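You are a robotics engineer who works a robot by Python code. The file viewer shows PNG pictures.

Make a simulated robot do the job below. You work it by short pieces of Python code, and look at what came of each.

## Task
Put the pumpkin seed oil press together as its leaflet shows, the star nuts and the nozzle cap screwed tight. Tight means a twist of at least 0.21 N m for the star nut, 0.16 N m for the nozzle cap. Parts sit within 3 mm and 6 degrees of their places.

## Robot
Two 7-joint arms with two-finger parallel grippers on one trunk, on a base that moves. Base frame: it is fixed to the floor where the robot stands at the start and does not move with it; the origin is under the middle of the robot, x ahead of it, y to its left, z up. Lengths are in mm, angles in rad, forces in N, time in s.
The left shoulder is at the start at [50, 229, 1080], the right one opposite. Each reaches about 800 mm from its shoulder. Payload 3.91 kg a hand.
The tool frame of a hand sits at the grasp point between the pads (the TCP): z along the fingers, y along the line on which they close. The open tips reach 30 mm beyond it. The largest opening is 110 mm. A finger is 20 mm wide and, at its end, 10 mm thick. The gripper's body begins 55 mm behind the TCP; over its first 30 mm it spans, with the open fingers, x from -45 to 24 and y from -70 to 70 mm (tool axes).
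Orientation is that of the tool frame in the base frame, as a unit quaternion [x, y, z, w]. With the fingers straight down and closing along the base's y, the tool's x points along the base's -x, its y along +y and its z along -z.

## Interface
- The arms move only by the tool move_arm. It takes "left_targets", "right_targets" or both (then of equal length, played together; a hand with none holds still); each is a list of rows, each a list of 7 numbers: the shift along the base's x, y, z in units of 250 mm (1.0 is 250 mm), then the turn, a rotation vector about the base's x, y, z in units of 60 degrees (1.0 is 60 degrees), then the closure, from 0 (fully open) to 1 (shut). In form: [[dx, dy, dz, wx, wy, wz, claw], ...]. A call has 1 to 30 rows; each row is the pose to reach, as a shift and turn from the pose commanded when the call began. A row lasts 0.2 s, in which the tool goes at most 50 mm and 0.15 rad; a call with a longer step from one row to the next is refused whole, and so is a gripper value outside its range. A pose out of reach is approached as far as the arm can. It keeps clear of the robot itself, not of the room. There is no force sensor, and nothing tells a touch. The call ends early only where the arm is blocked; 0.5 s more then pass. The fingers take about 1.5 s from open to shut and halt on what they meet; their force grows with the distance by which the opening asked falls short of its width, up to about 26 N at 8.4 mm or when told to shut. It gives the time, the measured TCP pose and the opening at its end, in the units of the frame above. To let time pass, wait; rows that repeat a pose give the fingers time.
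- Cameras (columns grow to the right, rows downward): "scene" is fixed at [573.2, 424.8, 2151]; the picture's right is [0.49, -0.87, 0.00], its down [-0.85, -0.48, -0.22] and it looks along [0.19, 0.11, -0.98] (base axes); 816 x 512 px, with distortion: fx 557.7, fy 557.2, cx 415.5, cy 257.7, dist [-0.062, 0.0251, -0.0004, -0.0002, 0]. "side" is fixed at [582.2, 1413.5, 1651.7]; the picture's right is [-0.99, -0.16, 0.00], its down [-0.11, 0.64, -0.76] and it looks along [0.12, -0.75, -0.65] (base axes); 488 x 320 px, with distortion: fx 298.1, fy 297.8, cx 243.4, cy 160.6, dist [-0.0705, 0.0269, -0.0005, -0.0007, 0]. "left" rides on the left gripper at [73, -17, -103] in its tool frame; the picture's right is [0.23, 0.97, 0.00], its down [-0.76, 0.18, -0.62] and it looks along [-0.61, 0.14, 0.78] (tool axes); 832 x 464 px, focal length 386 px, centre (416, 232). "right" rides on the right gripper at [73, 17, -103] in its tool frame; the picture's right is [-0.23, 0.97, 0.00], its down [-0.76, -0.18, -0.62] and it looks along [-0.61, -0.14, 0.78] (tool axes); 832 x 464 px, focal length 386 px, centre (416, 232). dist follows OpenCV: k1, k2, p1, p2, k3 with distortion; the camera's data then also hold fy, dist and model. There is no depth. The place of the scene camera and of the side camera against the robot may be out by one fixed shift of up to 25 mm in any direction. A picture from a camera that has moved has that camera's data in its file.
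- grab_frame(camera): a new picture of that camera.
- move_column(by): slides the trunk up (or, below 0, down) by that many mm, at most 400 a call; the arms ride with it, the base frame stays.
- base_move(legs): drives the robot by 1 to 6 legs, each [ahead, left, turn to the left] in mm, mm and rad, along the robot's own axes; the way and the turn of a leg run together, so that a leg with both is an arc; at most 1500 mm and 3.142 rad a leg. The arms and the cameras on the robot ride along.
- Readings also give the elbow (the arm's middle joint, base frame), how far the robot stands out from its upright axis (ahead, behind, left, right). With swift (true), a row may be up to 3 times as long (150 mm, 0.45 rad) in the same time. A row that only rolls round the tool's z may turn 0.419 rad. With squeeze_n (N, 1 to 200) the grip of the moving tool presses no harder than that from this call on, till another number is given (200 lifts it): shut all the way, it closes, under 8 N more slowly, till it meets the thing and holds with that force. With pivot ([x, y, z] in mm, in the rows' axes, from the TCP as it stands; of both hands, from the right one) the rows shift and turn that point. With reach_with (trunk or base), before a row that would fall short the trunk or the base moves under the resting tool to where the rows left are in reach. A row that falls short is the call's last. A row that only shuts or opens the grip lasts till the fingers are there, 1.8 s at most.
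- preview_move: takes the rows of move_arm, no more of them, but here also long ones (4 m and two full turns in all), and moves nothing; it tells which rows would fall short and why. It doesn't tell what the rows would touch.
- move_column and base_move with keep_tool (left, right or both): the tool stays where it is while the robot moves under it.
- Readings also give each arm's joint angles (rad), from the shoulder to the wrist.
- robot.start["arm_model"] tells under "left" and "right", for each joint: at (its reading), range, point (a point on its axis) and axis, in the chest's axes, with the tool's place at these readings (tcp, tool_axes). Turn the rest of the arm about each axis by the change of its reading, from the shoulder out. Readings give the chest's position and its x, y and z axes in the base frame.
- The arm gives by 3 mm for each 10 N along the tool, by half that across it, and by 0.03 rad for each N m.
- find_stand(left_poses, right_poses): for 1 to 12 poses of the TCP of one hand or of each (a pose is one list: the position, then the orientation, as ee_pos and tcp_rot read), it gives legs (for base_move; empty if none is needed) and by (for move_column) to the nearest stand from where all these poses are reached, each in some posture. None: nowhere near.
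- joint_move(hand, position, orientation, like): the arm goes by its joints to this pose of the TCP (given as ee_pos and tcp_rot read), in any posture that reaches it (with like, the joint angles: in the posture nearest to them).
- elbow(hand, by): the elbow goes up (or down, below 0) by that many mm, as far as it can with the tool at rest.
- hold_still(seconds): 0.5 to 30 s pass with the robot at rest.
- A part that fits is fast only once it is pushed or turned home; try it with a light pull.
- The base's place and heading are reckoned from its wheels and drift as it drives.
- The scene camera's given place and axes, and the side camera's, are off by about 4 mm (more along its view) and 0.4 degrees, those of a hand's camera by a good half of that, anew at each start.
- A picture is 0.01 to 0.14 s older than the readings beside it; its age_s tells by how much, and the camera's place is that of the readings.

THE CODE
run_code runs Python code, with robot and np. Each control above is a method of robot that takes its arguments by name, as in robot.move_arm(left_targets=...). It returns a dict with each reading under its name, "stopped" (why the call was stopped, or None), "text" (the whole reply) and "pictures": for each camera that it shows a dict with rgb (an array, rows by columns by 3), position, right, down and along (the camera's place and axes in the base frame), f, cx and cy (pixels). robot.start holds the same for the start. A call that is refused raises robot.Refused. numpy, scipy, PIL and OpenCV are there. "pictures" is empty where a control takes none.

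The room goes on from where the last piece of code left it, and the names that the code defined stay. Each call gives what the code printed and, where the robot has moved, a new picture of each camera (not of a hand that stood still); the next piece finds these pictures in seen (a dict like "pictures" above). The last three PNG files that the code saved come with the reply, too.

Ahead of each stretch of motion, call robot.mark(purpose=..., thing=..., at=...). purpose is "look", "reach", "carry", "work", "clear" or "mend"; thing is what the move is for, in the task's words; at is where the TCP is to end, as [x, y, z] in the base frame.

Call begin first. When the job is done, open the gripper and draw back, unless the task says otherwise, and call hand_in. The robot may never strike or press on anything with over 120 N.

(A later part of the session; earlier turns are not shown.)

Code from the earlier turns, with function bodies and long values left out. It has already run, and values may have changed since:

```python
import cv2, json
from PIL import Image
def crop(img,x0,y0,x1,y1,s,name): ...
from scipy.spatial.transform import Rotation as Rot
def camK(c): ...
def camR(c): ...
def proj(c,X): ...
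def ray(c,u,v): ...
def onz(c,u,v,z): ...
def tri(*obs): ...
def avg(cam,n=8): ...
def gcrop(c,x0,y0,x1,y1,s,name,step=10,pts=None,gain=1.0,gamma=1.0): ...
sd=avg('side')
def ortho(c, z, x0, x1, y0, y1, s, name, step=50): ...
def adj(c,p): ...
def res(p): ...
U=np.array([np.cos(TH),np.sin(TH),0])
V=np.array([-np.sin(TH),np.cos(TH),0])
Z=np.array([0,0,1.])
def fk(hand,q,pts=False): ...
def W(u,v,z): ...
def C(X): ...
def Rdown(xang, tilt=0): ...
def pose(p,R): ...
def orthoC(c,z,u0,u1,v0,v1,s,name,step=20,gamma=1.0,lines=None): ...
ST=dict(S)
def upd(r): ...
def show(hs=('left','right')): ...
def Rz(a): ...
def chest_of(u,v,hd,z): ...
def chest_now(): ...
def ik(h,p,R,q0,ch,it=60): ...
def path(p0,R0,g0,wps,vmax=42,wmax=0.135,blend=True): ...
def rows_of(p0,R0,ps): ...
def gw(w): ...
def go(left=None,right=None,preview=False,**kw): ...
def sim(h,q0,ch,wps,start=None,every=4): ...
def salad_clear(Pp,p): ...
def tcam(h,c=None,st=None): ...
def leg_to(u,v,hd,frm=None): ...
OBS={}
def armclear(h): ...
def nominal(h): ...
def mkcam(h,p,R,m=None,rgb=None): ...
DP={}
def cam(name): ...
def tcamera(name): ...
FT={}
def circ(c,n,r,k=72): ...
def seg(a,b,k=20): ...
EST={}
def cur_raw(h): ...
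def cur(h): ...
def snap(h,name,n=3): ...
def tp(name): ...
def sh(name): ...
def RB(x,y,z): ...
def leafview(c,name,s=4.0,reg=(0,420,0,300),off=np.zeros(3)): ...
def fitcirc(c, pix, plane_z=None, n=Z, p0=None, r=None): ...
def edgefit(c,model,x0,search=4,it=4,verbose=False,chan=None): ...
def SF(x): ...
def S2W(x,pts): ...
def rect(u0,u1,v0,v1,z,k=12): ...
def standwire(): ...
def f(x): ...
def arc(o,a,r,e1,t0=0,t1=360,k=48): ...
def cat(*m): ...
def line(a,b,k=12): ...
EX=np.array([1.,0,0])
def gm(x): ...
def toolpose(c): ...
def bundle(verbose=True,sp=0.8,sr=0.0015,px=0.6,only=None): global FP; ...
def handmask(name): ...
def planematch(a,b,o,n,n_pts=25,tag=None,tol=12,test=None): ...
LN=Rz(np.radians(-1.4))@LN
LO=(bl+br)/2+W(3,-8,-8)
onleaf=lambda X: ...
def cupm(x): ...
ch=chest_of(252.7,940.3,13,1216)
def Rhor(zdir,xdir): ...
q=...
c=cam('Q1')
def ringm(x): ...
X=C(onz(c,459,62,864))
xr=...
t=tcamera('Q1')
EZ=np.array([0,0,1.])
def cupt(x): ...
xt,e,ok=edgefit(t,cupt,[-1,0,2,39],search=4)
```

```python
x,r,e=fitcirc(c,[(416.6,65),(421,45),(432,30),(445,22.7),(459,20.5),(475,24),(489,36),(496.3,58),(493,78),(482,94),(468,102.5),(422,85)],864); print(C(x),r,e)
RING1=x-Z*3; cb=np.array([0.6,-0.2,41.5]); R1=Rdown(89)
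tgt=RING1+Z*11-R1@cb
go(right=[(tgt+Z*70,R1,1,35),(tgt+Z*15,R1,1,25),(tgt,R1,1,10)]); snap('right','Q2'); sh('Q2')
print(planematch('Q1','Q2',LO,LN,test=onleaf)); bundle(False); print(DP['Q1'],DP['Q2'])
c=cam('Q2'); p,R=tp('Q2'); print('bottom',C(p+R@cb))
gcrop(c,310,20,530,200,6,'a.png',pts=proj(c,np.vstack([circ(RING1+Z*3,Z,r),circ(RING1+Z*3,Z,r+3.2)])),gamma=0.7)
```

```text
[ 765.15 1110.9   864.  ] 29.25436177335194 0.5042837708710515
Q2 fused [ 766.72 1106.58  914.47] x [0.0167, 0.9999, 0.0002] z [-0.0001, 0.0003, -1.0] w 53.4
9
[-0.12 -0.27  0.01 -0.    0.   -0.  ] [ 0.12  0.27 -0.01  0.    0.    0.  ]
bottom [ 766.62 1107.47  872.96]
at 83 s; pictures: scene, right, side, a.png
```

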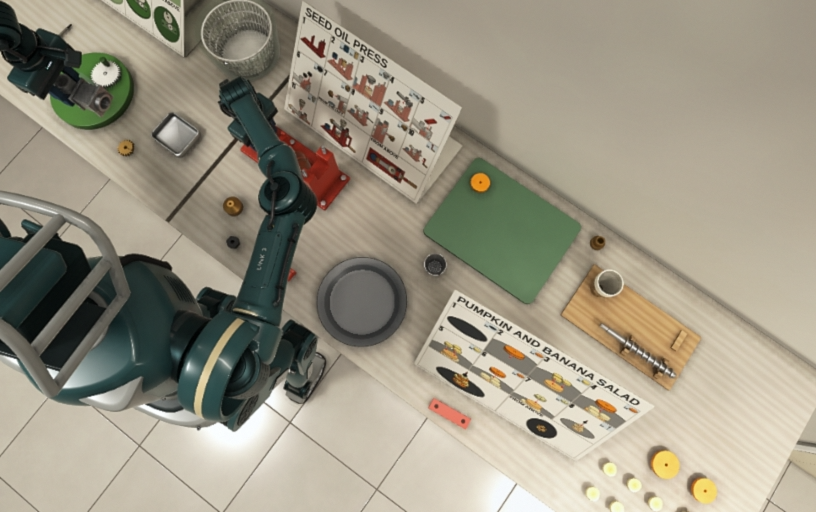

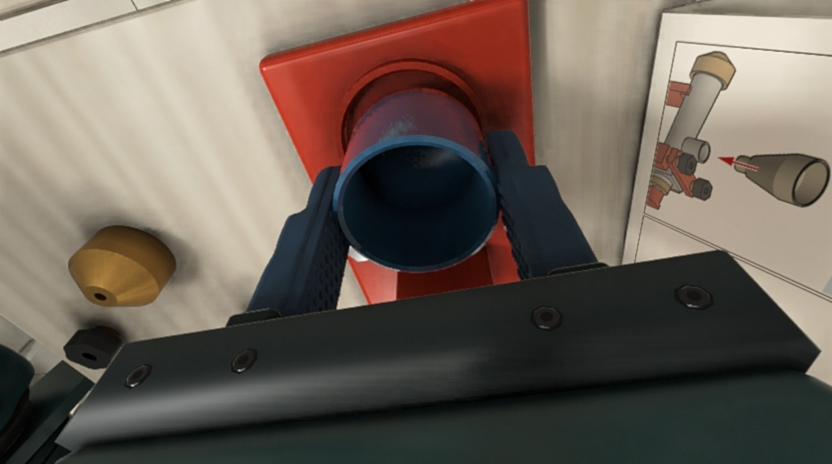

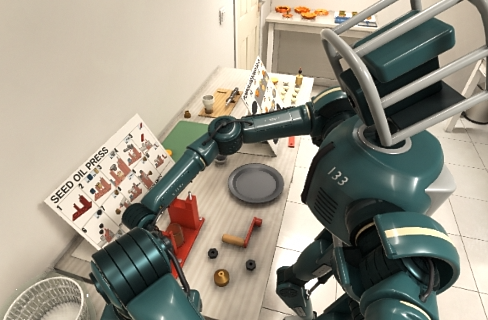

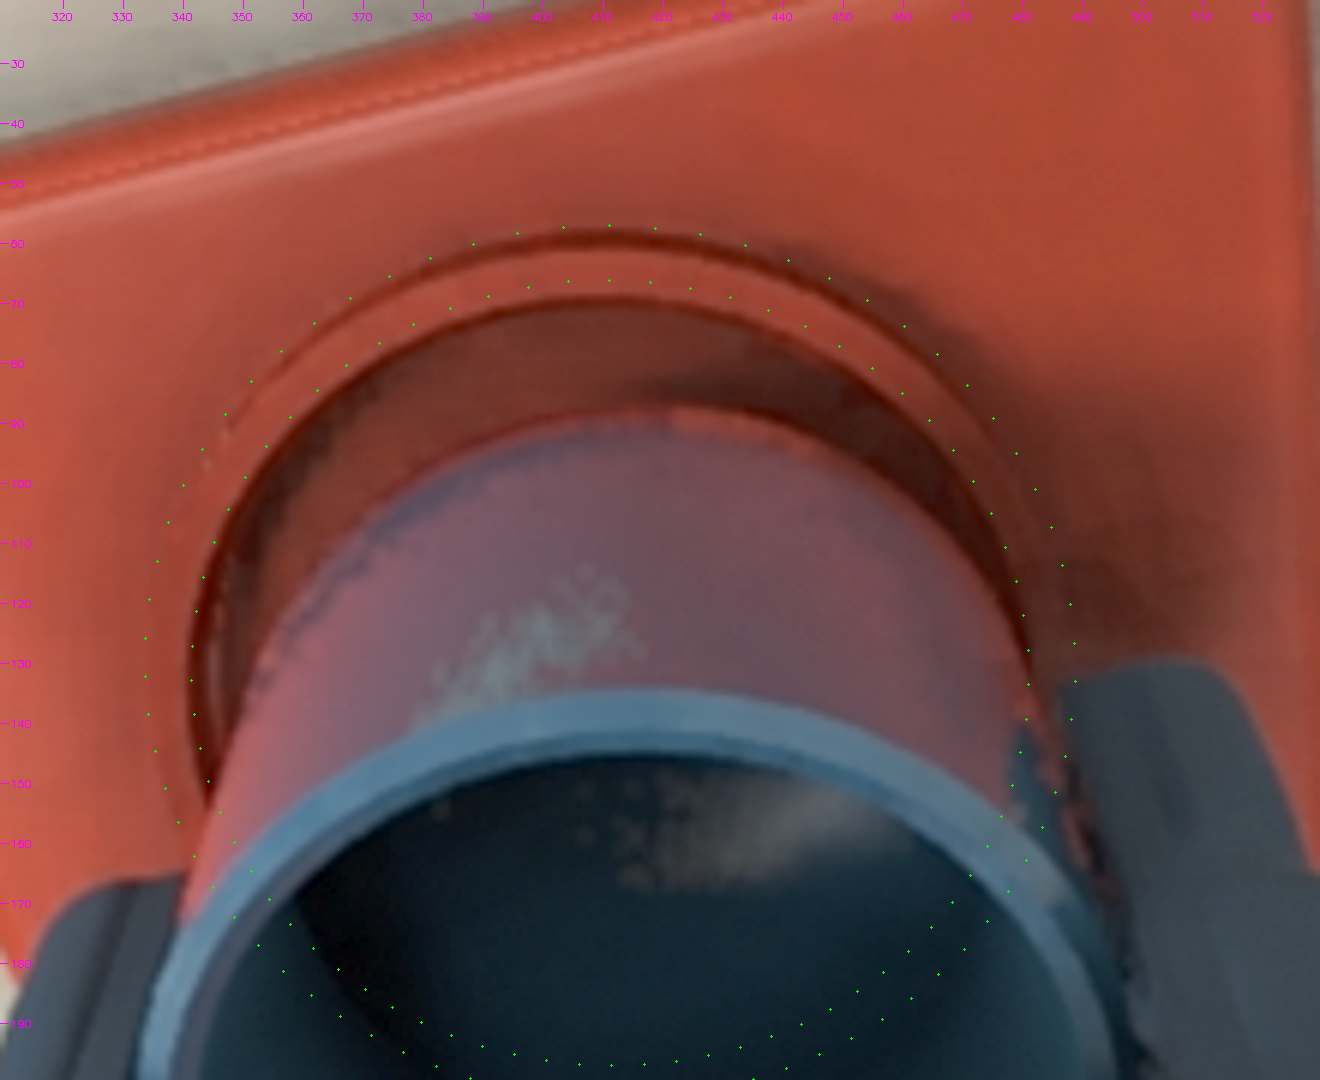

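```python
def path(p0,R0,g0,wps,vmax=44,wmax=0.14):
    K=[(p0,R0,g0)]; s=[0.]; stops=[]
    for w in wps:
        p,R,g=K[-1]
        p1=p if w[0] is None else np.array(w[0],float); R1=R if w[1] is None else w[1]; g1=g if w[2] is None else w[2]
        vm=w[3] if len(w)>3 else vmax; wm=w[4] if len(w)>4 else wmax
        d=max(np.linalg.norm(p1-p)/vm,np.linalg.norm(Rot.from_matrix(R1@R.T).as_rotvec())/wm,1e-6)
        K.append((p1,R1,g1)); s.append(s[-1]+d)
    L=s[-1]
    if L<1e-3: return [K[-1]]
    lastv=np.linalg.norm(K[-1][0]-K[-2][0])/(s[-1]-s[-2]); firstv=np.linalg.norm(K[1][0]-K[0][0])/s[1]
    up=[0.5] if firstv>20 else []; dn=[0.6,0.3,0.1] if lastv>20 else([0.4] if lastv>6 else [])
    n=int(max(0,np.ceil(L-sum(up)-sum(dn)-1e-6))); st=np.array(up+[1.]*n+dn); t=np.cumsum(st)*L/st.sum(); out=[]
    for x in t:
        i=min(np.searchsorted(s,x-1e-9),len(s)-1); i=max(i,1); f=(x-s[i-1])/(s[i]-s[i-1]); a,b=K[i-1],K[i]
        out.append((a[0]+(b[0]-a[0])*f,Rot.from_rotvec(Rot.from_matrix(b[1]@a[1].T).as_rotvec()*f).as_matrix()@a[1],a[2]+(b[2]-a[2])*f))
    out[-1]=K[-1]
    return out
x,r,e=fitcirc(c,[(340.6,130),(345,111),(355,94),(372,78.5),(392,70.3),(410,68.5),(430,71),(450,80),(468,96),(479,118)],864); print(C(x),r,e)
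RING1=x-Z*3; EST['right']=(ST['time_s'],tp('Q2'))
tgt=RING1+Z*0.0-R1@cb
go(right=[(tgt+Z*7,R1,1,4),(tgt,R1,1,3)]); snap('right','Q3'); sh('Q3')
c=cam('Q3'); p,R=tp('Q3'); print('bottom',C(p+R@cb))
gcrop(c,310,30,530,210,6,'a.png',gamma=0.7)
```

```text
[ 764.74 1109.88  864.  ] 29.60255179881773 0.13976013560889555
Q3 fused [ 765.25 1108.92  904.19] x [0.0167, 0.9999, 0.0006] z [0.0014, 0.0006, -1.0] w 53.4
bottom [ 765.12 1109.55  862.69]
at 84 s; pictures: scene, right, side, a.png
```

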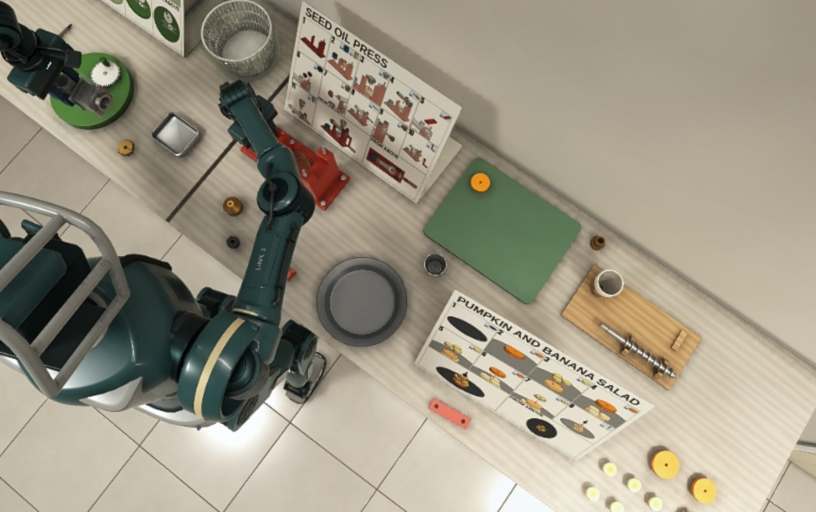

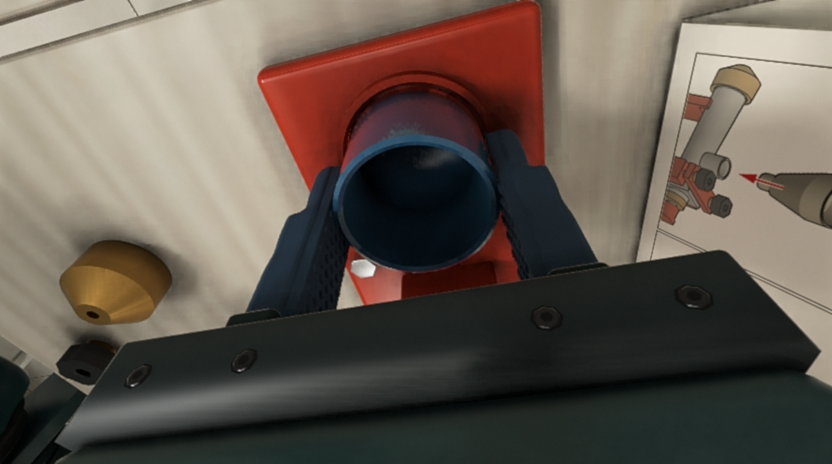

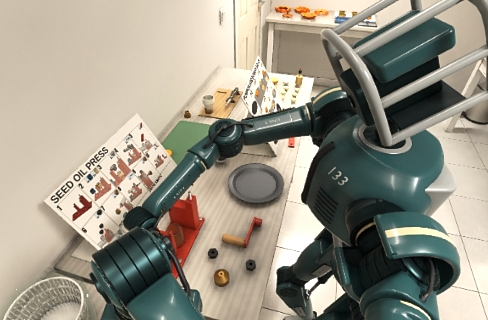

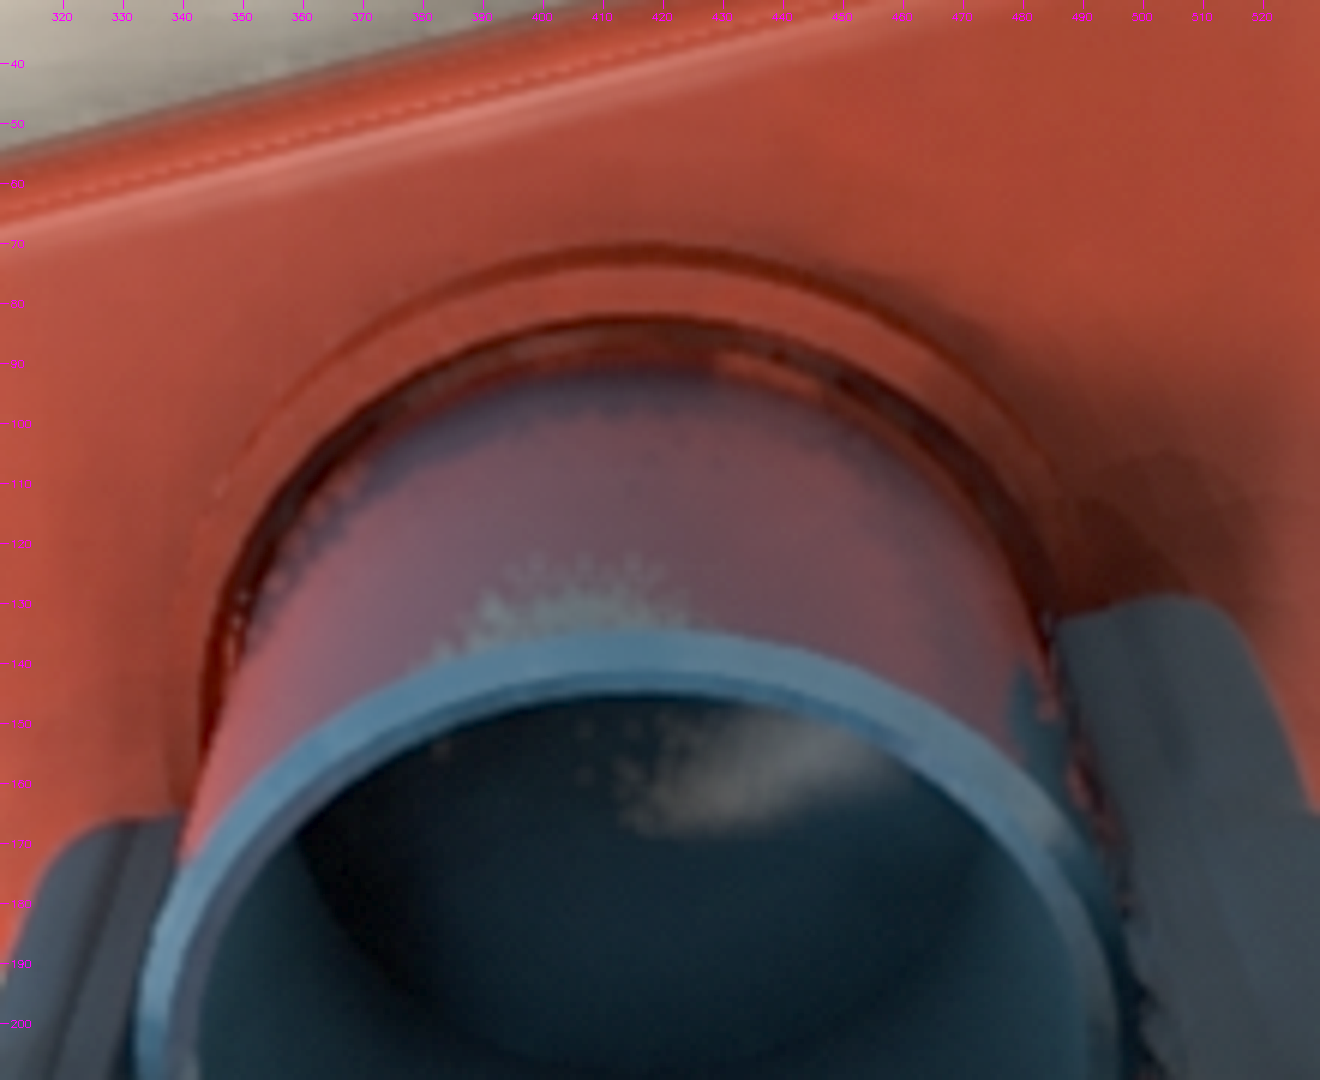

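```python
p,R=cur('right')
robot.mark(purpose='clear',thing='cake cup (blue)',at=[float(x) for x in W(755,1060,1075)])
go(right=[(p-Z*0.7,None,gw(57)),(None,None,gw(68))])
go(right=[(p+Z*50,None,gw(72),25),(W(762,1100,1040),None,gw(76)),(W(757,1010,1085),Rdown(90),gw(80))]); snap('right','Q4'); sh('Q4')
robot.mark(purpose='reach',thing='strainer',at=[float(x) for x in W(747,590,893)])
go(right=[(W(750,860,1075),None,None),(W(747,680,1020),None,None),(W(746,605,985),None,gw(80))]); snap('right','Q5'); sh('Q5'); print(armclear('right'))
Image.fromarray(OBS['Q4']['rgb']).save('a.png')
```

```text
Q4 fused [ 756.16 1008.94 1085.52] x [0.0004, 1.0, -0.0002] z [0.0005, -0.0002, -1.0] w 79.7
Q5 fused [747.88 605.31 984.74] x [0.0013, 1.0, -0.0006] z [0.0007, -0.0007, -1.0] w 79.7
(87, array([-0.7 ,  0.58, -0.76]))
at 90 s; pictures: scene, right, side, a.png
```

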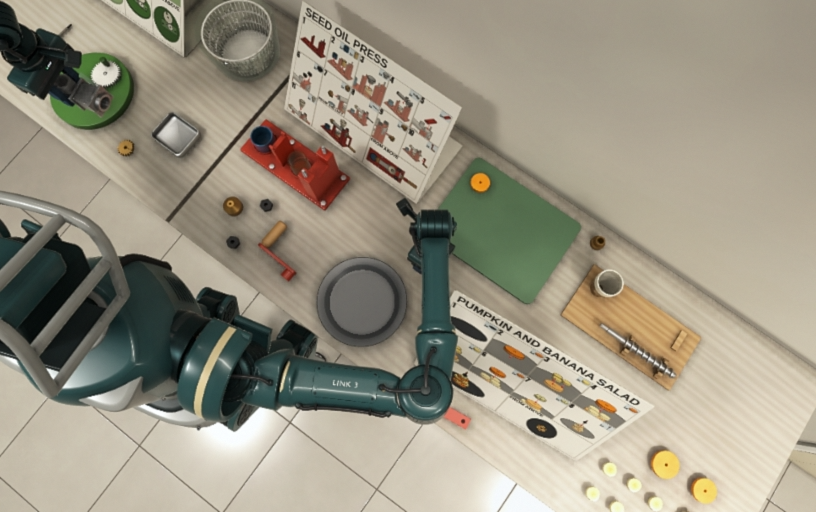

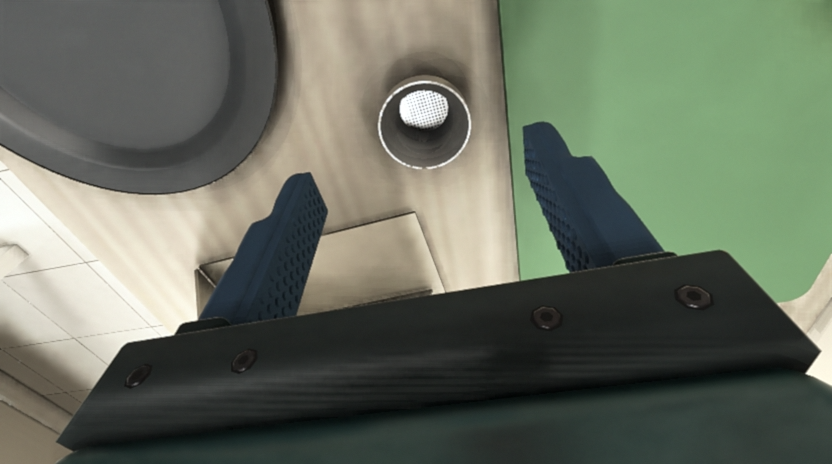

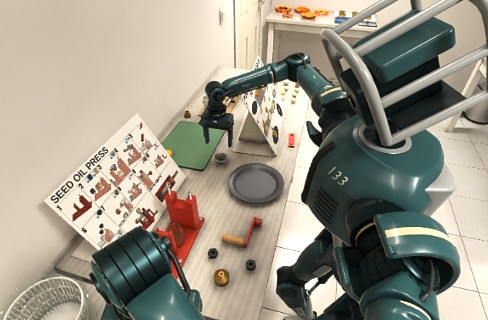

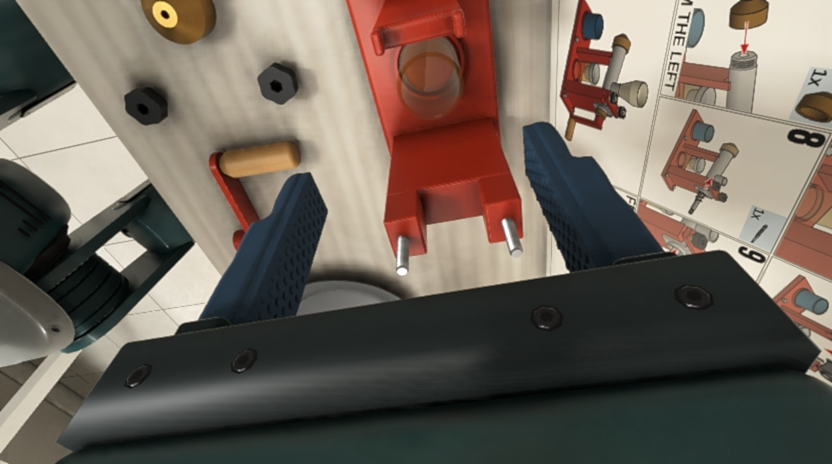

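```python
show(['right'])
SAL=[W(690,506,1114),W(722,92,1114)]
def swivel(h,q,ch,ang):
    cp,cR=ch; a,B,Pp,A=fk(h,q,True); q=np.array(q,float); p,R=cR@a+cp,cR@B; out=[]
    for i in range(int(abs(ang)/0.03)):
        a,B,Pp,A=fk(h,q,True); J=np.vstack([np.cross(A,a-Pp).T/300,A.T]); n=np.linalg.svd(J)[2][-1]
        if n[2]<0: n=-n
        q,ep,er,Pp=ik(h,p,R,q+n*0.03*np.sign(ang),ch)
    return q
ch=chest_now(); q0=ST['right_joint angles']
for ang in(0.03,-0.3,-0.6,-0.9,-1.2):
    q=swivel('right',q0,ch,ang); print('ang',ang,'elbow',C(ch[1]@fk('right',q,True)[2][3]+ch[0]))
    sim('right',q,ch,[(W(749,590,895),None,0)],every=10)
c=cam('Q5')
def strm(x): return arc(W(x[0],x[1],881),Z,x[2],V,k=72)
X=C(onz(c,424.5,124,881)); print(X)
gcrop(c,360,55,490,185,7,'a.png',gamma=0.8)
gcrop(sd,205,145,235,170,25,'b.png')
```

```text
right uvz [747.88 605.31 984.74] x [0.001, 1.0, -0.001] z [0.001, -0.001, -1.0] w 79.7 q [1.759, 1.374, -1.93, 1.768, -1.569, 1.391, -0.96] elb [ 493.21  452.89 1224.6 ]
base [250.5 936.7] 12.67 chest z 1219.4 out [471.0, 295.0, 566.0, 589.0] t 89.5
ang 0.03 elbow [ 493.27  453.05 1226.24]
0 [748. 603. 966.] [ 1.71  1.37 -1.93  1.75 -1.58  1.34 -0.97] 0.0 0.0 elb [ 495.  454. 1224.] wr [ 747.  603. 1156.] salad 83
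4 [749. 590. 895.] [ 1.57  1.32 -2.    1.65 -1.61  1.14 -1.01] 0.0 0.0 elb [ 508.  461. 1211.] wr [ 749.  590. 1085.] salad 49
ang -0.3 elbow [ 495.4   454.85 1239.96]
0 [748. 603. 966.] [ 1.91  1.35 -2.17  1.75 -1.54  1.29 -0.97] 0.0 0.0 elb [ 498.  456. 1237.] wr [ 747.  603. 1156.] salad 86
4 [749. 590. 895.] [ 1.76  1.29 -2.24  1.65 -1.56  1.08 -1.  ] 0.0 0.0 elb [ 515.  465. 1226.] wr [ 749.  590. 1085.] salad 50
ang -0.6 elbow [ 498.14  457.95 1255.53]
0 [748. 603. 966.] [ 2.09  1.31 -2.39  1.75 -1.5   1.24 -0.97] 0.0 0.0 elb [ 501.  459. 1253.] wr [ 747.  603. 1156.] salad 90
4 [749. 590. 895.] [ 1.91  1.24 -2.44  1.65 -1.5   1.01 -1.01] 0.0 0.0 elb [ 522.  471. 1242.] wr [ 749.  590. 1085.] salad 53
ang -0.9 elbow [ 501.58  462.71 1272.64]
0 [748. 603. 966.] [ 2.22  1.26 -2.56  1.75 -1.45  1.18 -0.98] 0.0 0.0 elb [ 505.  464. 1269.] wr [ 747.  603. 1156.] salad 94
4 [749. 590. 895.] [ 1.99  1.21 -2.56  1.65 -1.45  0.97 -1.01] 0.0 0.0 elb [ 527.  476. 1253.] wr [ 749.  590. 1085.] salad 55
ang -1.2 elbow [ 501.58  462.71 1272.64]
0 [748. 603. 966.] [ 2.22  1.26 -2.56  1.75 -1.45  1.18 -0.98] 0.0 0.0 elb [ 505.  464. 1269.] wr [ 747.  603. 1156.] salad 94
4 [749. 590. 895.] [ 1.99  1.21 -2.56  1.65 -1.45  0.97 -1.01] 0.0 0.0 elb [ 527.  476. 1253.] wr [ 749.  590. 1085.] salad 55
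[749.11 592.25 881.  ]
at 90 s; pictures: a.png, b.png
```

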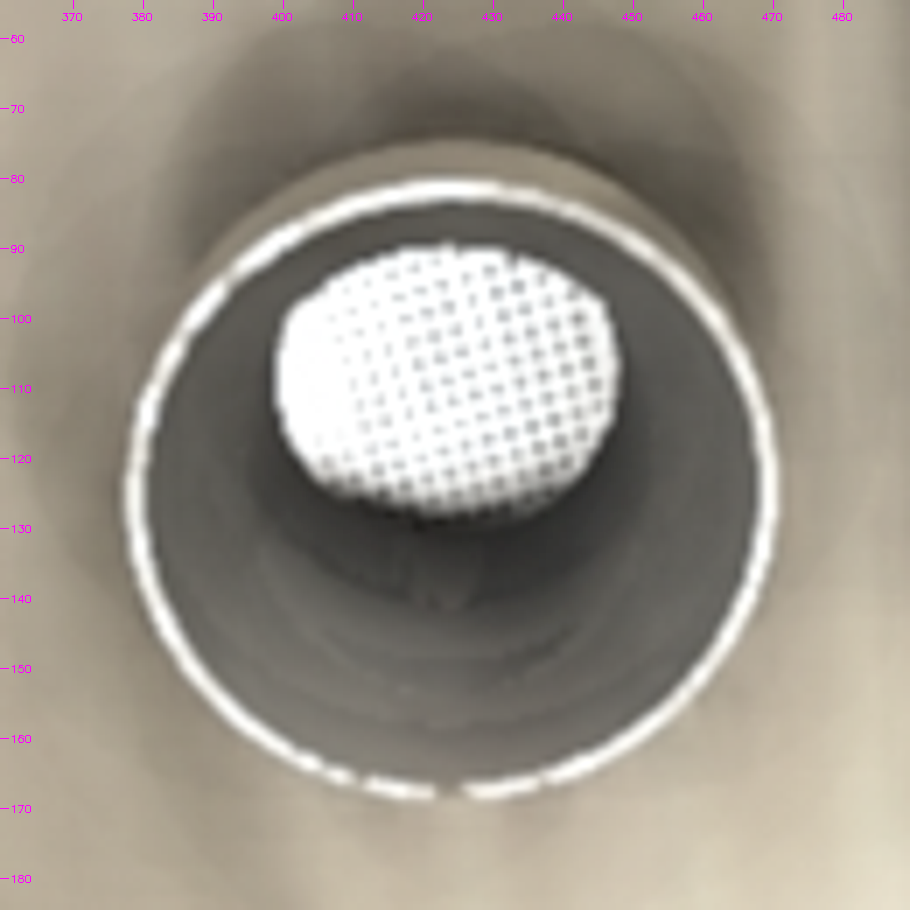

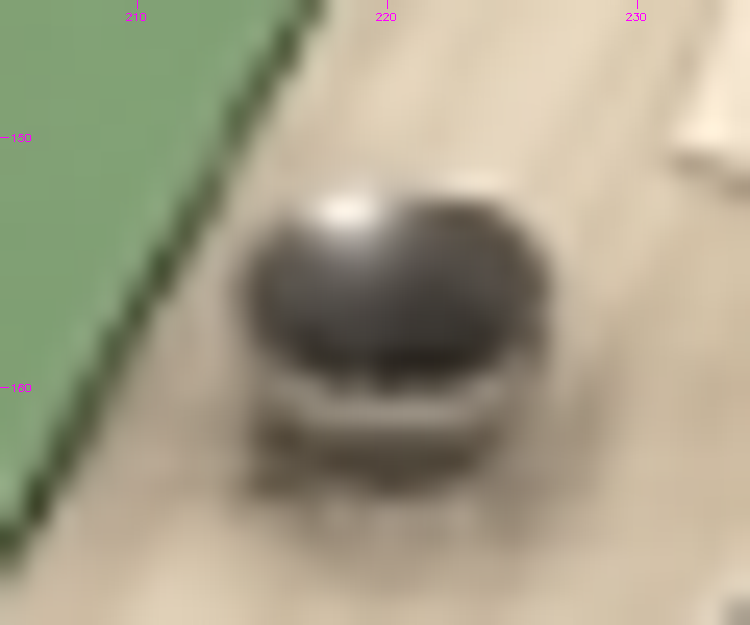

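```python
xs_,e,ok=edgefit(c,strm,[749.1,591.5,26.3],search=1.5); print(xs_,e,ok)
Rs=Rdown(90,15)
pt=W(xs_[0],xs_[1],876)-Rs[:,2]*17; print(C(pt))
q=sim('right',ST['right_joint angles'],chest_now(),[(pt+Z*45,Rs,0),(pt,Rs,0)],every=2)
go(right=[(pt+Z*40+V*5,Rs,gw(72),30),(pt,Rs,gw(68),20)]); snap('right','Q6'); sh('Q6'); print(armclear('right'))
c6=cam('Q6'); gcrop(c6,310,60,530,260,5,'a.png',gamma=0.8,pts=proj(c6,strm(xs_)[0]))
```

```text
[748.73 592.3   26.24] 0.4050351648118986 0.8888888888888888
[748.73 596.7  892.42]
0 [747. 604. 974.] [ 1.74  1.35 -1.95  1.77 -1.62  1.39 -0.92] 0.0 0.0 elb [ 500.  457. 1227.] wr [ 747.  615. 1163.] salad 94
2 [749. 597. 929.] [ 1.67  1.24 -2.03  1.75 -1.81  1.38 -0.78] 0.0 0.0 elb [ 528.  474. 1222.] wr [ 749.  646. 1112.] salad 88
4 [749. 597. 896.] [ 1.6   1.21 -2.06  1.71 -1.83  1.3  -0.76] 0.0 0.0 elb [ 537.  480. 1214.] wr [ 749.  646. 1080.] salad 79
5 [749. 597. 892.] [ 1.59  1.2  -2.06  1.71 -1.83  1.29 -0.76] 0.0 0.0 elb [ 538.  481. 1213.] wr [ 749.  646. 1076.] salad 79
Q6 fused [748.14 595.8  894.74] x [0.0019, 0.9654, -0.2609] z [-0.0041, -0.2609, -0.9653] w 68.3
(79, array([-0.67, -0.15,  0.15]))
at 91 s; pictures: scene, right, side, a.png
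```

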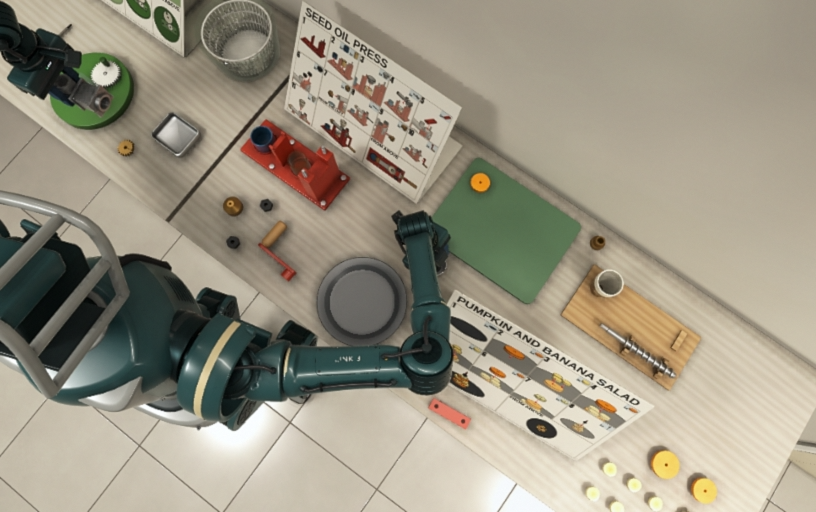

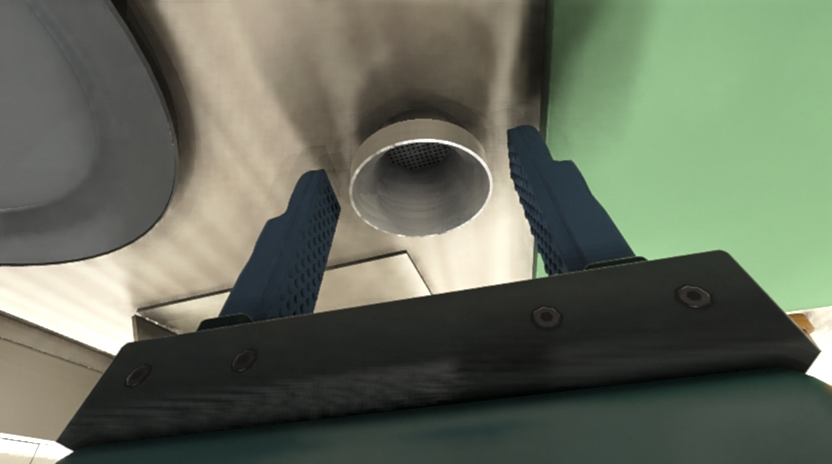

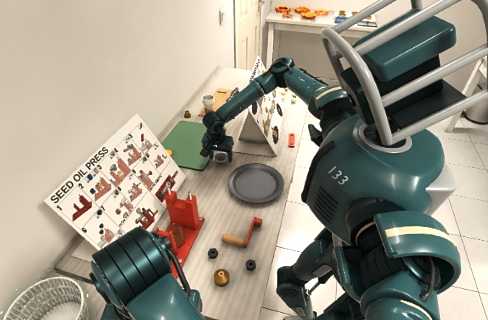

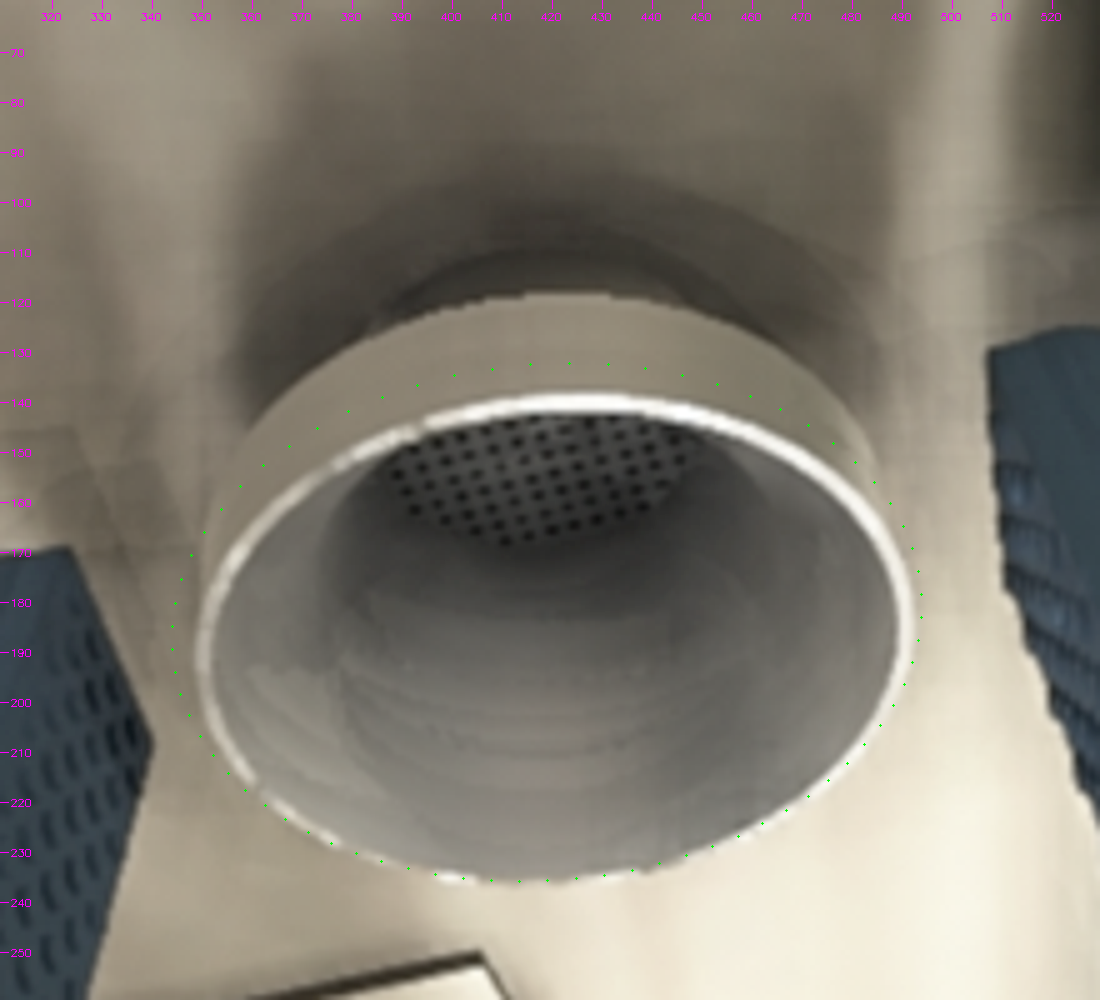

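```python
p6=[(348.3,192),(352,173),(365,158.5),(390,144),(425,137.7),(455,141.5),(478,155),(490,172),(492.3,186),(486,205),(470,220),(445,232),(415,236),(385,232),(360,219)]
p5=[(377.3,125),(382,104),(400,86),(424,80.2),(450,87),(466,105),(470.8,125),(465,147),(448,163),(424,168.7),(400,163),(383,147)]
for z in(874,876,878,880):
    a=fitcirc(c,p5,z);b=fitcirc(c6,p6,z); print(z,C(a[0]),round(a[1],2),round(a[2],2),C(b[0]),round(b[1],2),round(b[2],2))
for z in(866,868,870):
    b=fitcirc(c6,[(360,143),(380,128),(400,120.5),(424,117.7),(450,121),(470,132),(483,149)],z,r=26.4); print('band',z,C(b[0]),b[1:])
b=fitcirc(c6,[(386,122),(400,112.5),(420,109),(438,112),(448,119)],850); print('foot',C(b[0]),b[1:])
```

```text
874 [747.78 587.1  874.  ] 27.07 0.4 [747.6 583.3 874. ] 27.41 0.61
876 [747.94 587.96 876.  ] 26.81 0.4 [747.95 585.49 876.  ] 26.86 0.6
878 [748.09 588.81 878.  ] 26.56 0.4 [748.3  587.67 878.  ] 26.31 0.59
880 [748.25 589.67 880.  ] 26.3 0.39 [748.65 589.86 880.  ] 25.76 0.58
band 866 [748.09 586.19 866.  ] (np.float64(14.62781628486184), np.float64(0.2702327542559324))
band 868 [748.21 587.6  868.  ] (np.float64(14.355902036672322), np.float64(0.3360047216083011))
band 870 [748.34 589.02 870.  ] (np.float64(14.083987788482736), np.float64(0.4637556371720777))
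foot [748.99 588.04 850.  ] (np.float64(16.344705821376873), np.float64(0.1661171561682515))
at 91 s; pictures: none, as the robot has not moved
```

```python
go(right=[(W(748.2,593,890.5),Rs,gw(60),5),(None,None,1)] ) if False else None
go(right=[(W(748.2,593,890.5),Rs,gw(60),5)]); go(right=[(None,None,1)]); snap('right','Q7'); sh('Q7')
p,R=tp('Q7'); t=tcamera('Q7'); as0=R.T@Z
def stt(x):
    a=Rot.from_rotvec([x[3],x[4],0]).as_matrix()@as0; o=x[:3]
    return cat(arc(o,a,26.4,EX,k=72),arc(o-a*9.5,a,26.4,EX,-60,60,30))
xst,e,ok=edgefit(t,stt,np.r_[R.T@(W(748.2,587.8,877.7)-p)*[1,0,1],0,0],search=3); print(xst,np.degrees(xst[3:]),e,ok)
robot.mark(purpose='carry',thing='strainer',at=[float(x) for x in W(763,999,941)])
go(right=[(p+Z*20+V*2,None,1,15),(W(748,650,1000),None,1),(W(755,860,1085),None,1),(W(762,970,1085),Rdown(89,15),1),(W(762.5,999,1030),None,1,30)]); snap('right','Q8'); sh('Q8')
t=tcamera('Q8'); xst2,e,ok=edgefit(t,stt,xst,search=3); print(xst2,np.degrees(xst2[3:]),e,ok)
gcrop(t,280,0,560,290,4,'a.png',gamma=0.8,pts=proj(t,stt(xst2)[0]))
gcrop(OBS['Q4'],355,0,545,290,4,'b.png',gamma=0.8)
```

```text
Q7 fused [748.2  593.74 890.76] x [-0.0032, 0.9656, -0.2599] z [0.0018, -0.2599, -0.9656] w 50.7
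[-2.63 -0.51 14.2   0.02  0.02] [1.27 0.9 ] 0.2906218435151281 0.9607843137254902
Q8 fused [ 763.01  997.7  1029.25] x [0.0199, 0.9655, -0.2596] z [-0.0015, -0.2597, -0.9657] w 50.7
[-2.58 -0.32 14.36 -0.01  0.02] [-0.38  1.3 ] 0.2374563183753343 0.9705882352941176
at 97 s; pictures: scene, right, side, a.png, b.png
```

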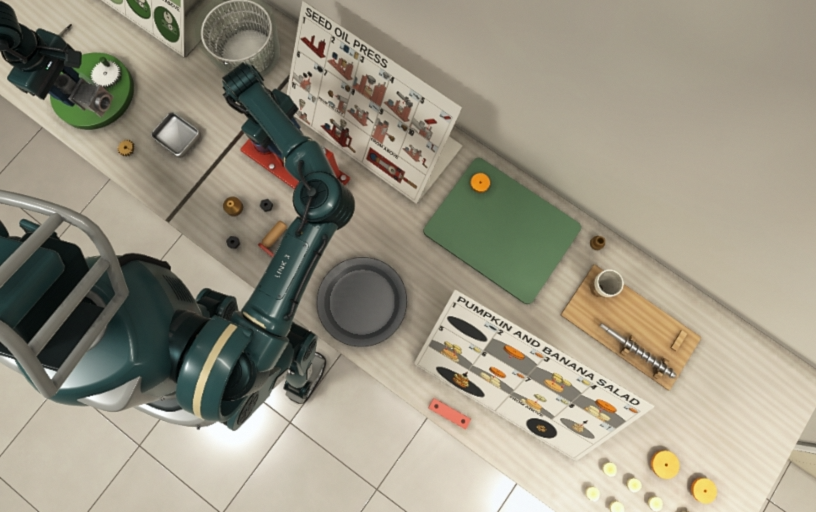

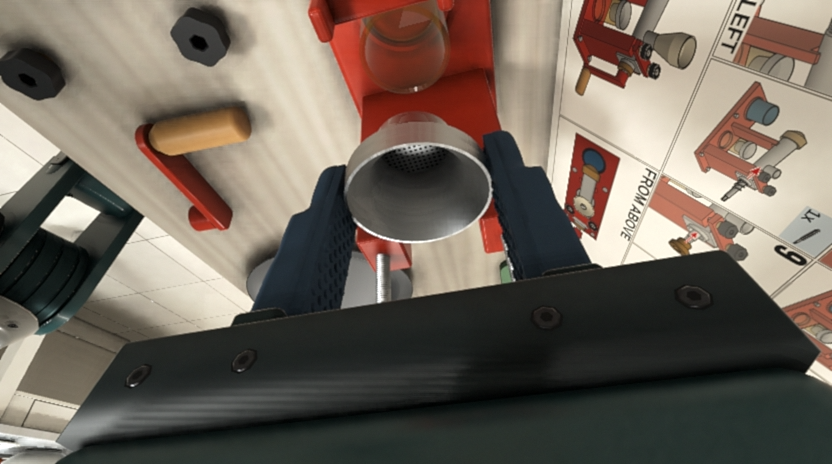

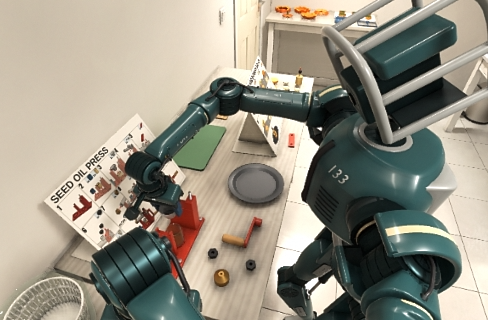

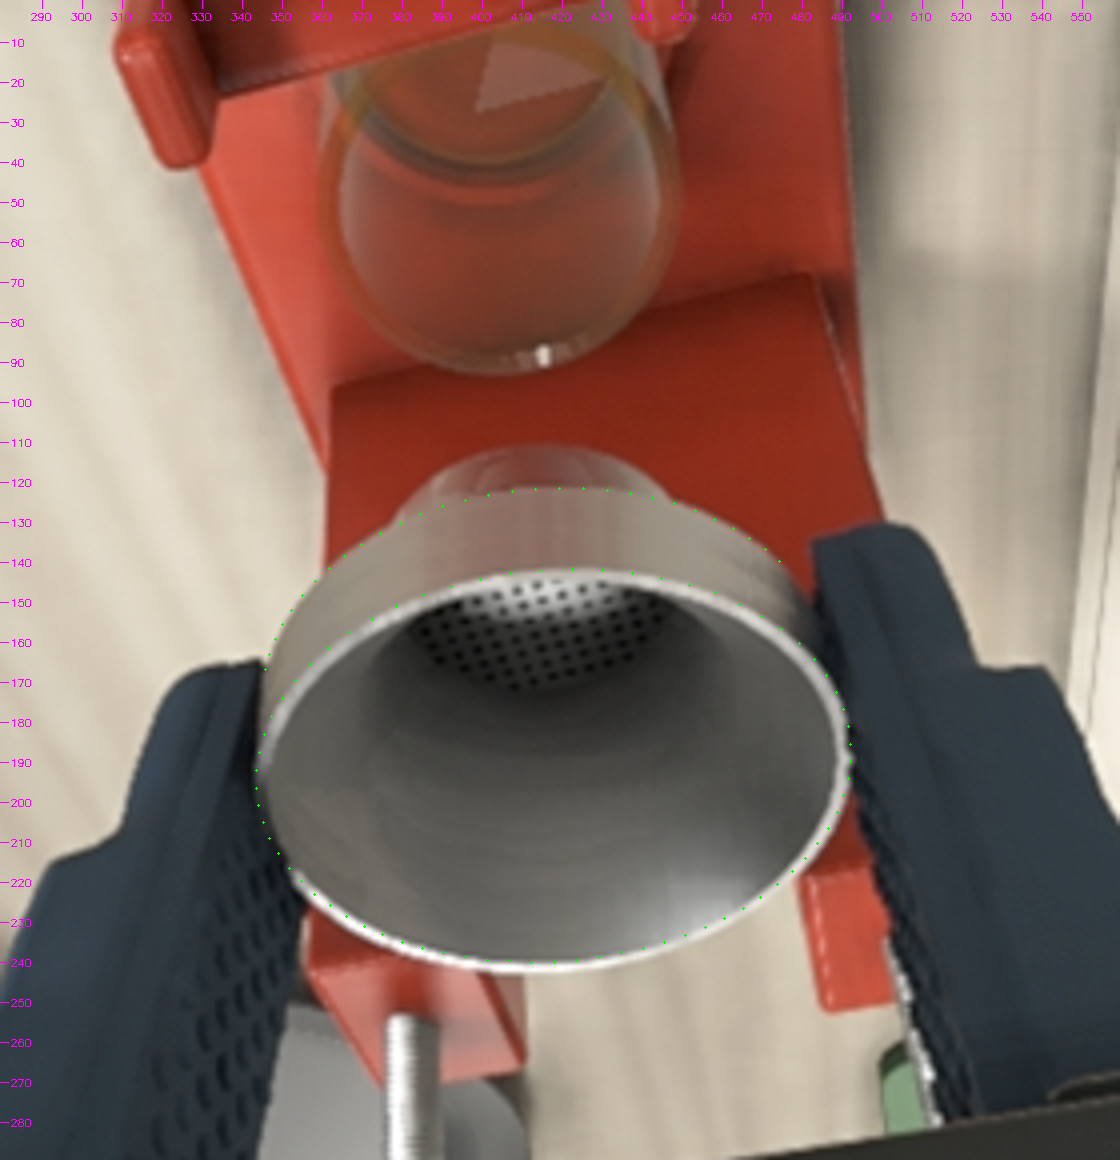

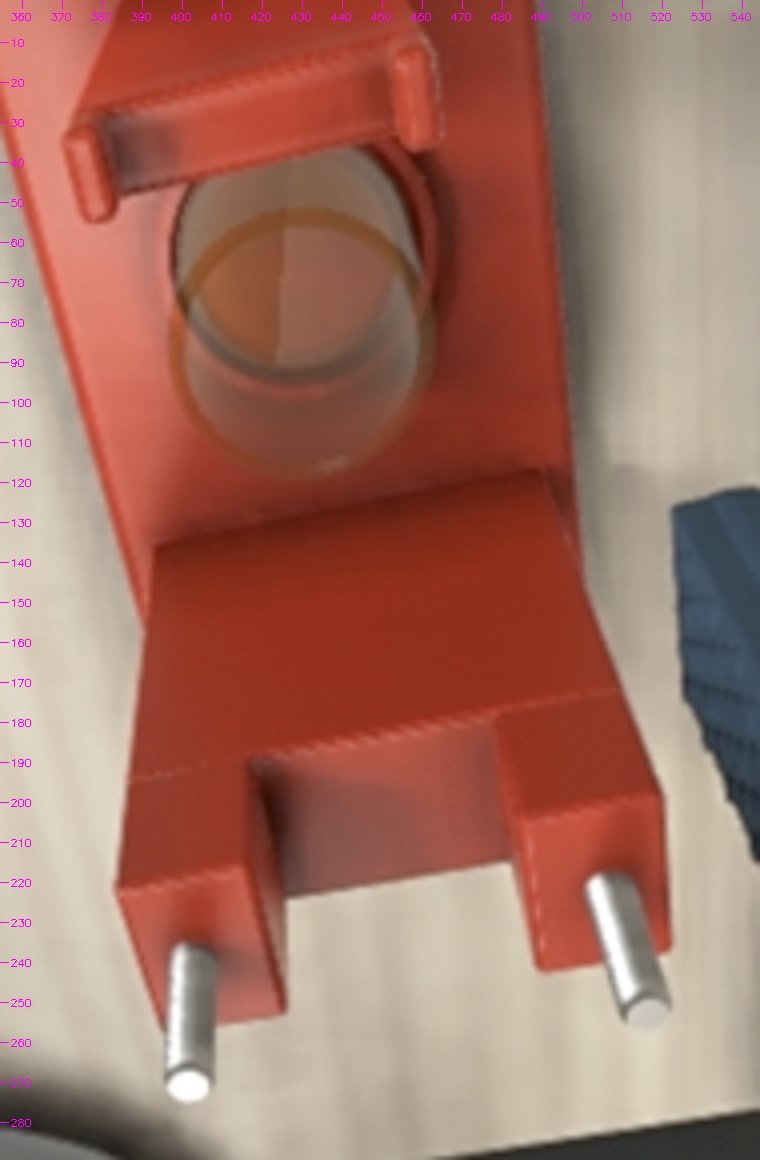

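```python
print(planematch('Q4','Q8',LO,LN,test=onleaf),planematch('Q4','Q1',LO,LN,test=onleaf))
def blob(c,u,v,r=9,dark=True):
    g=cv2.cvtColor(c['rgb'],cv2.COLOR_RGB2GRAY).astype(float); u0,v0=int(round(u)),int(round(v)); a=g[v0-r:v0+r+1,u0-r:u0+r+1]
    if not dark: a=255-a
    lo=np.percentile(a,3); hi=np.median(a[np.hypot(*np.mgrid[-r:r+1,-r:r+1])>r-1]); w=np.clip((hi-a)/(hi-lo)*2-0.5,0,1); yy,xx=np.mgrid[-r:r+1,-r:r+1]; w[np.hypot(xx,yy)>r]=0
    return (float(u0+(w*xx).sum()/w.sum()),float(v0+(w*yy).sum()/w.sum()))
FT.update({'Q_nut1':{'Q4':blob(OBS['Q4'],277,87),'Q8':blob(OBS['Q8'],198,43,11)},'Q_nut2':{'Q4':blob(OBS['Q4'],143,109),'Q8':blob(OBS['Q8'],28,79,11),'Q1':blob(OBS['Q1'],226,231,6)},
'Q_postfl':{'Q4':(392.7,136),'Q8':(362,95.7)},'Q_postbl':{'Q4':(490.5,116.3),'Q8':(483.3,67.3)},'Q_f_fl':{'Q4':(383.5,221.5),'Q8':(355,240)},'Q_f_br':{'Q4':(426.5,253),'Q8':(411.3,266.5)},'Q_b_fr':{'Q4':(488.5,242.7),'Q8':(484.3,253)},
'Q_cap':{'Q4':blob(OBS['Q4'],165,14,7),'Q1':blob(OBS['Q1'],256,171,5)}})
bundle('Q')
c4,c8=cam('Q4'),cam('Q8')
def rimm(x): return arc(W(x[0],x[1],918),Z,22.85,V,k=72)
g4=fitcirc(c4,[(396.5,86),(405,62),(430,51.3),(454,61),(464,85),(454,109),(430,119.3),(406,109)],918); g8=fitcirc(c8,[(358.7,48),(370,19.5),(404,4),(438,18),(450,48),(437,81),(404,93.7),(372,81)],918)
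print(C(g4[0]),g4[1:],C(g8[0]),g8[1:])
GL=(g4[0]+g8[0])/2
gcrop(c8,340,0,470,110,8,'a.png',gamma=0.8,pts=proj(c8,circ(GL,Z,22.85)))
print([C(onz(c4,*p,1021)) for p in[(401.5,270.7),(516.3,252.5)]])
```

```text
39 25
left [-1.3  -1.32  1.92] [ 0.12 -0.29  0.03] +- [0.58 0.33 0.98] [0.09 0.13 0.11]
right [-0.56 -0.58  1.48] [ 0.05  0.03 -0.  ] +- [0.53 0.39 1.01] [0.12 0.13 0.11]
finger [-0.54  0.49 -0.98] rms 0.21
Q1 [-0.22 -0.41 -0.2 ] [-0.19  0.17 -0.1 ]
Q2 [-0.03  0.17 -0.03] [0.02 0.03 0.02]
Q4 [ 0.25 -0.07  0.44] [-0.26 -0.6   0.63]
Q8 [ 0.01  0.31 -0.2 ] [ 0.39  0.34 -0.67]
Q_nut1 [ 638.84 1007.44  868.79] {'Q4': 0.1, 'Q8': 0.1}
Q_nut2 [ 519.86 1015.14  867.22] {'Q4': 0.2, 'Q8': 0.2, 'Q1': 0.1}
Q_postfl [718.48 940.4  860.27] {'Q4': 0.2, 'Q8': 0.1}
Q_postbl [806.01 940.59 864.36] {'Q4': 0.1, 'Q8': 0.1}
Q_f_fl [718.17 940.8  989.13] {'Q4': 0.6, 'Q8': 0.4}
Q_f_br [740.33 910.56 992.21] {'Q4': 0.1, 'Q8': 0.1}
Q_b_fr [782.17 909.57 991.53] {'Q4': 0.0, 'Q8': 0.0}
Q_cap [ 590.15 1073.53  881.15] {'Q4': 0.1, 'Q1': 0.1}
[762.43 994.19 918.  ] (np.float64(23.070865141149845), np.float64(0.4209289652375432)) [762.33 993.06 918.  ] (np.float64(23.26875901362969), np.float64(0.25211277950662137))
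[array([ 727.47,  925.3 , 1021.  ]), array([ 795.51,  924.39, 1021.  ])]
at 97 s; pictures: a.png
```

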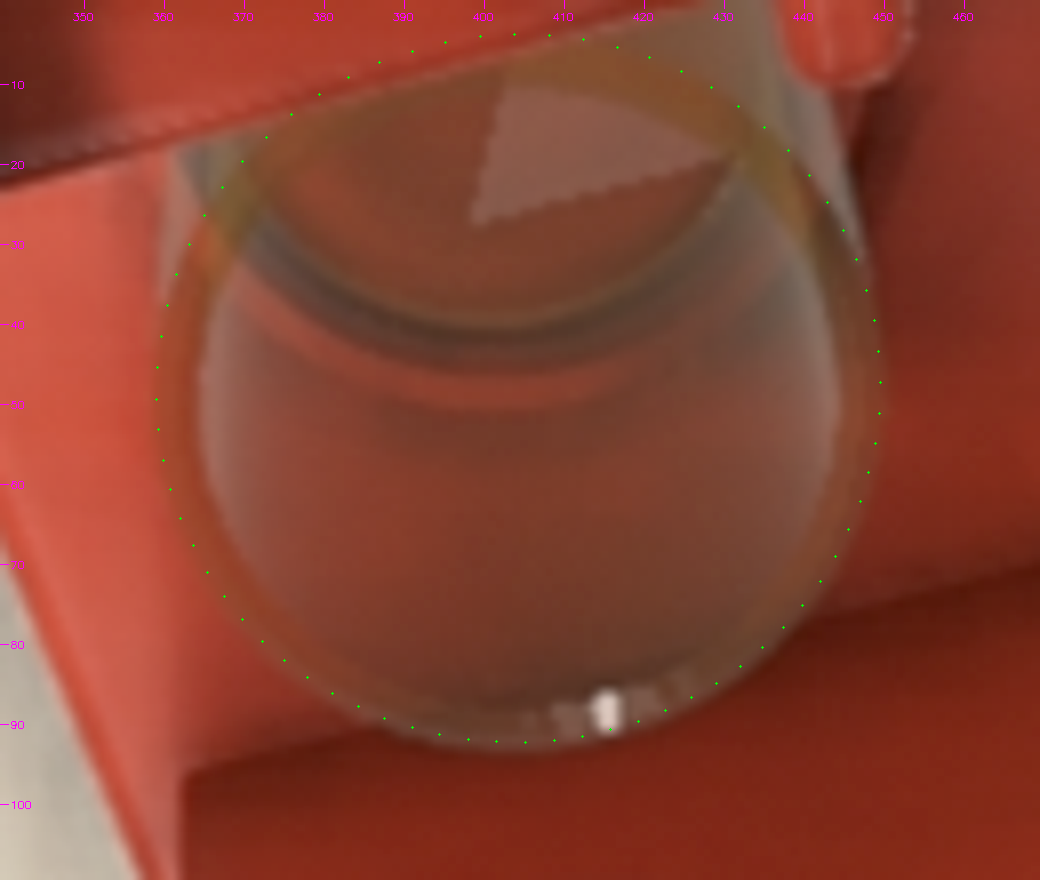

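```python
EST['right']=(ST['time_s'],tp('Q8')); Rs=Rdown(89,15); so=xst2[:3]
def stg(z): return W(762.4,994.3,z)-Rs@so
go(right=[(stg(965),Rs,1,25),(stg(950),Rs,1,10)]); snap('right','Q9'); sh('Q9')
print(planematch('Q9','Q8',LO,LN,test=onleaf)); bundle(False); p,R=tp('Q9'); print('top',C(p+R@so))
c=cam('Q9'); gcrop(c,280,0,560,290,4,'a.png',gamma=0.8,pts=proj(c,circ(W(762.4,994.3,919),Z,22.85)))
```

```text
Q9 fused [ 761.65 1000.15  963.26] x [0.0191, 0.9667, -0.2551] z [-0.0066, -0.255, -0.9669] w 50.7
23
top [761.68 994.29 950.04]
at 99 s; pictures: scene, right, side, a.png
```

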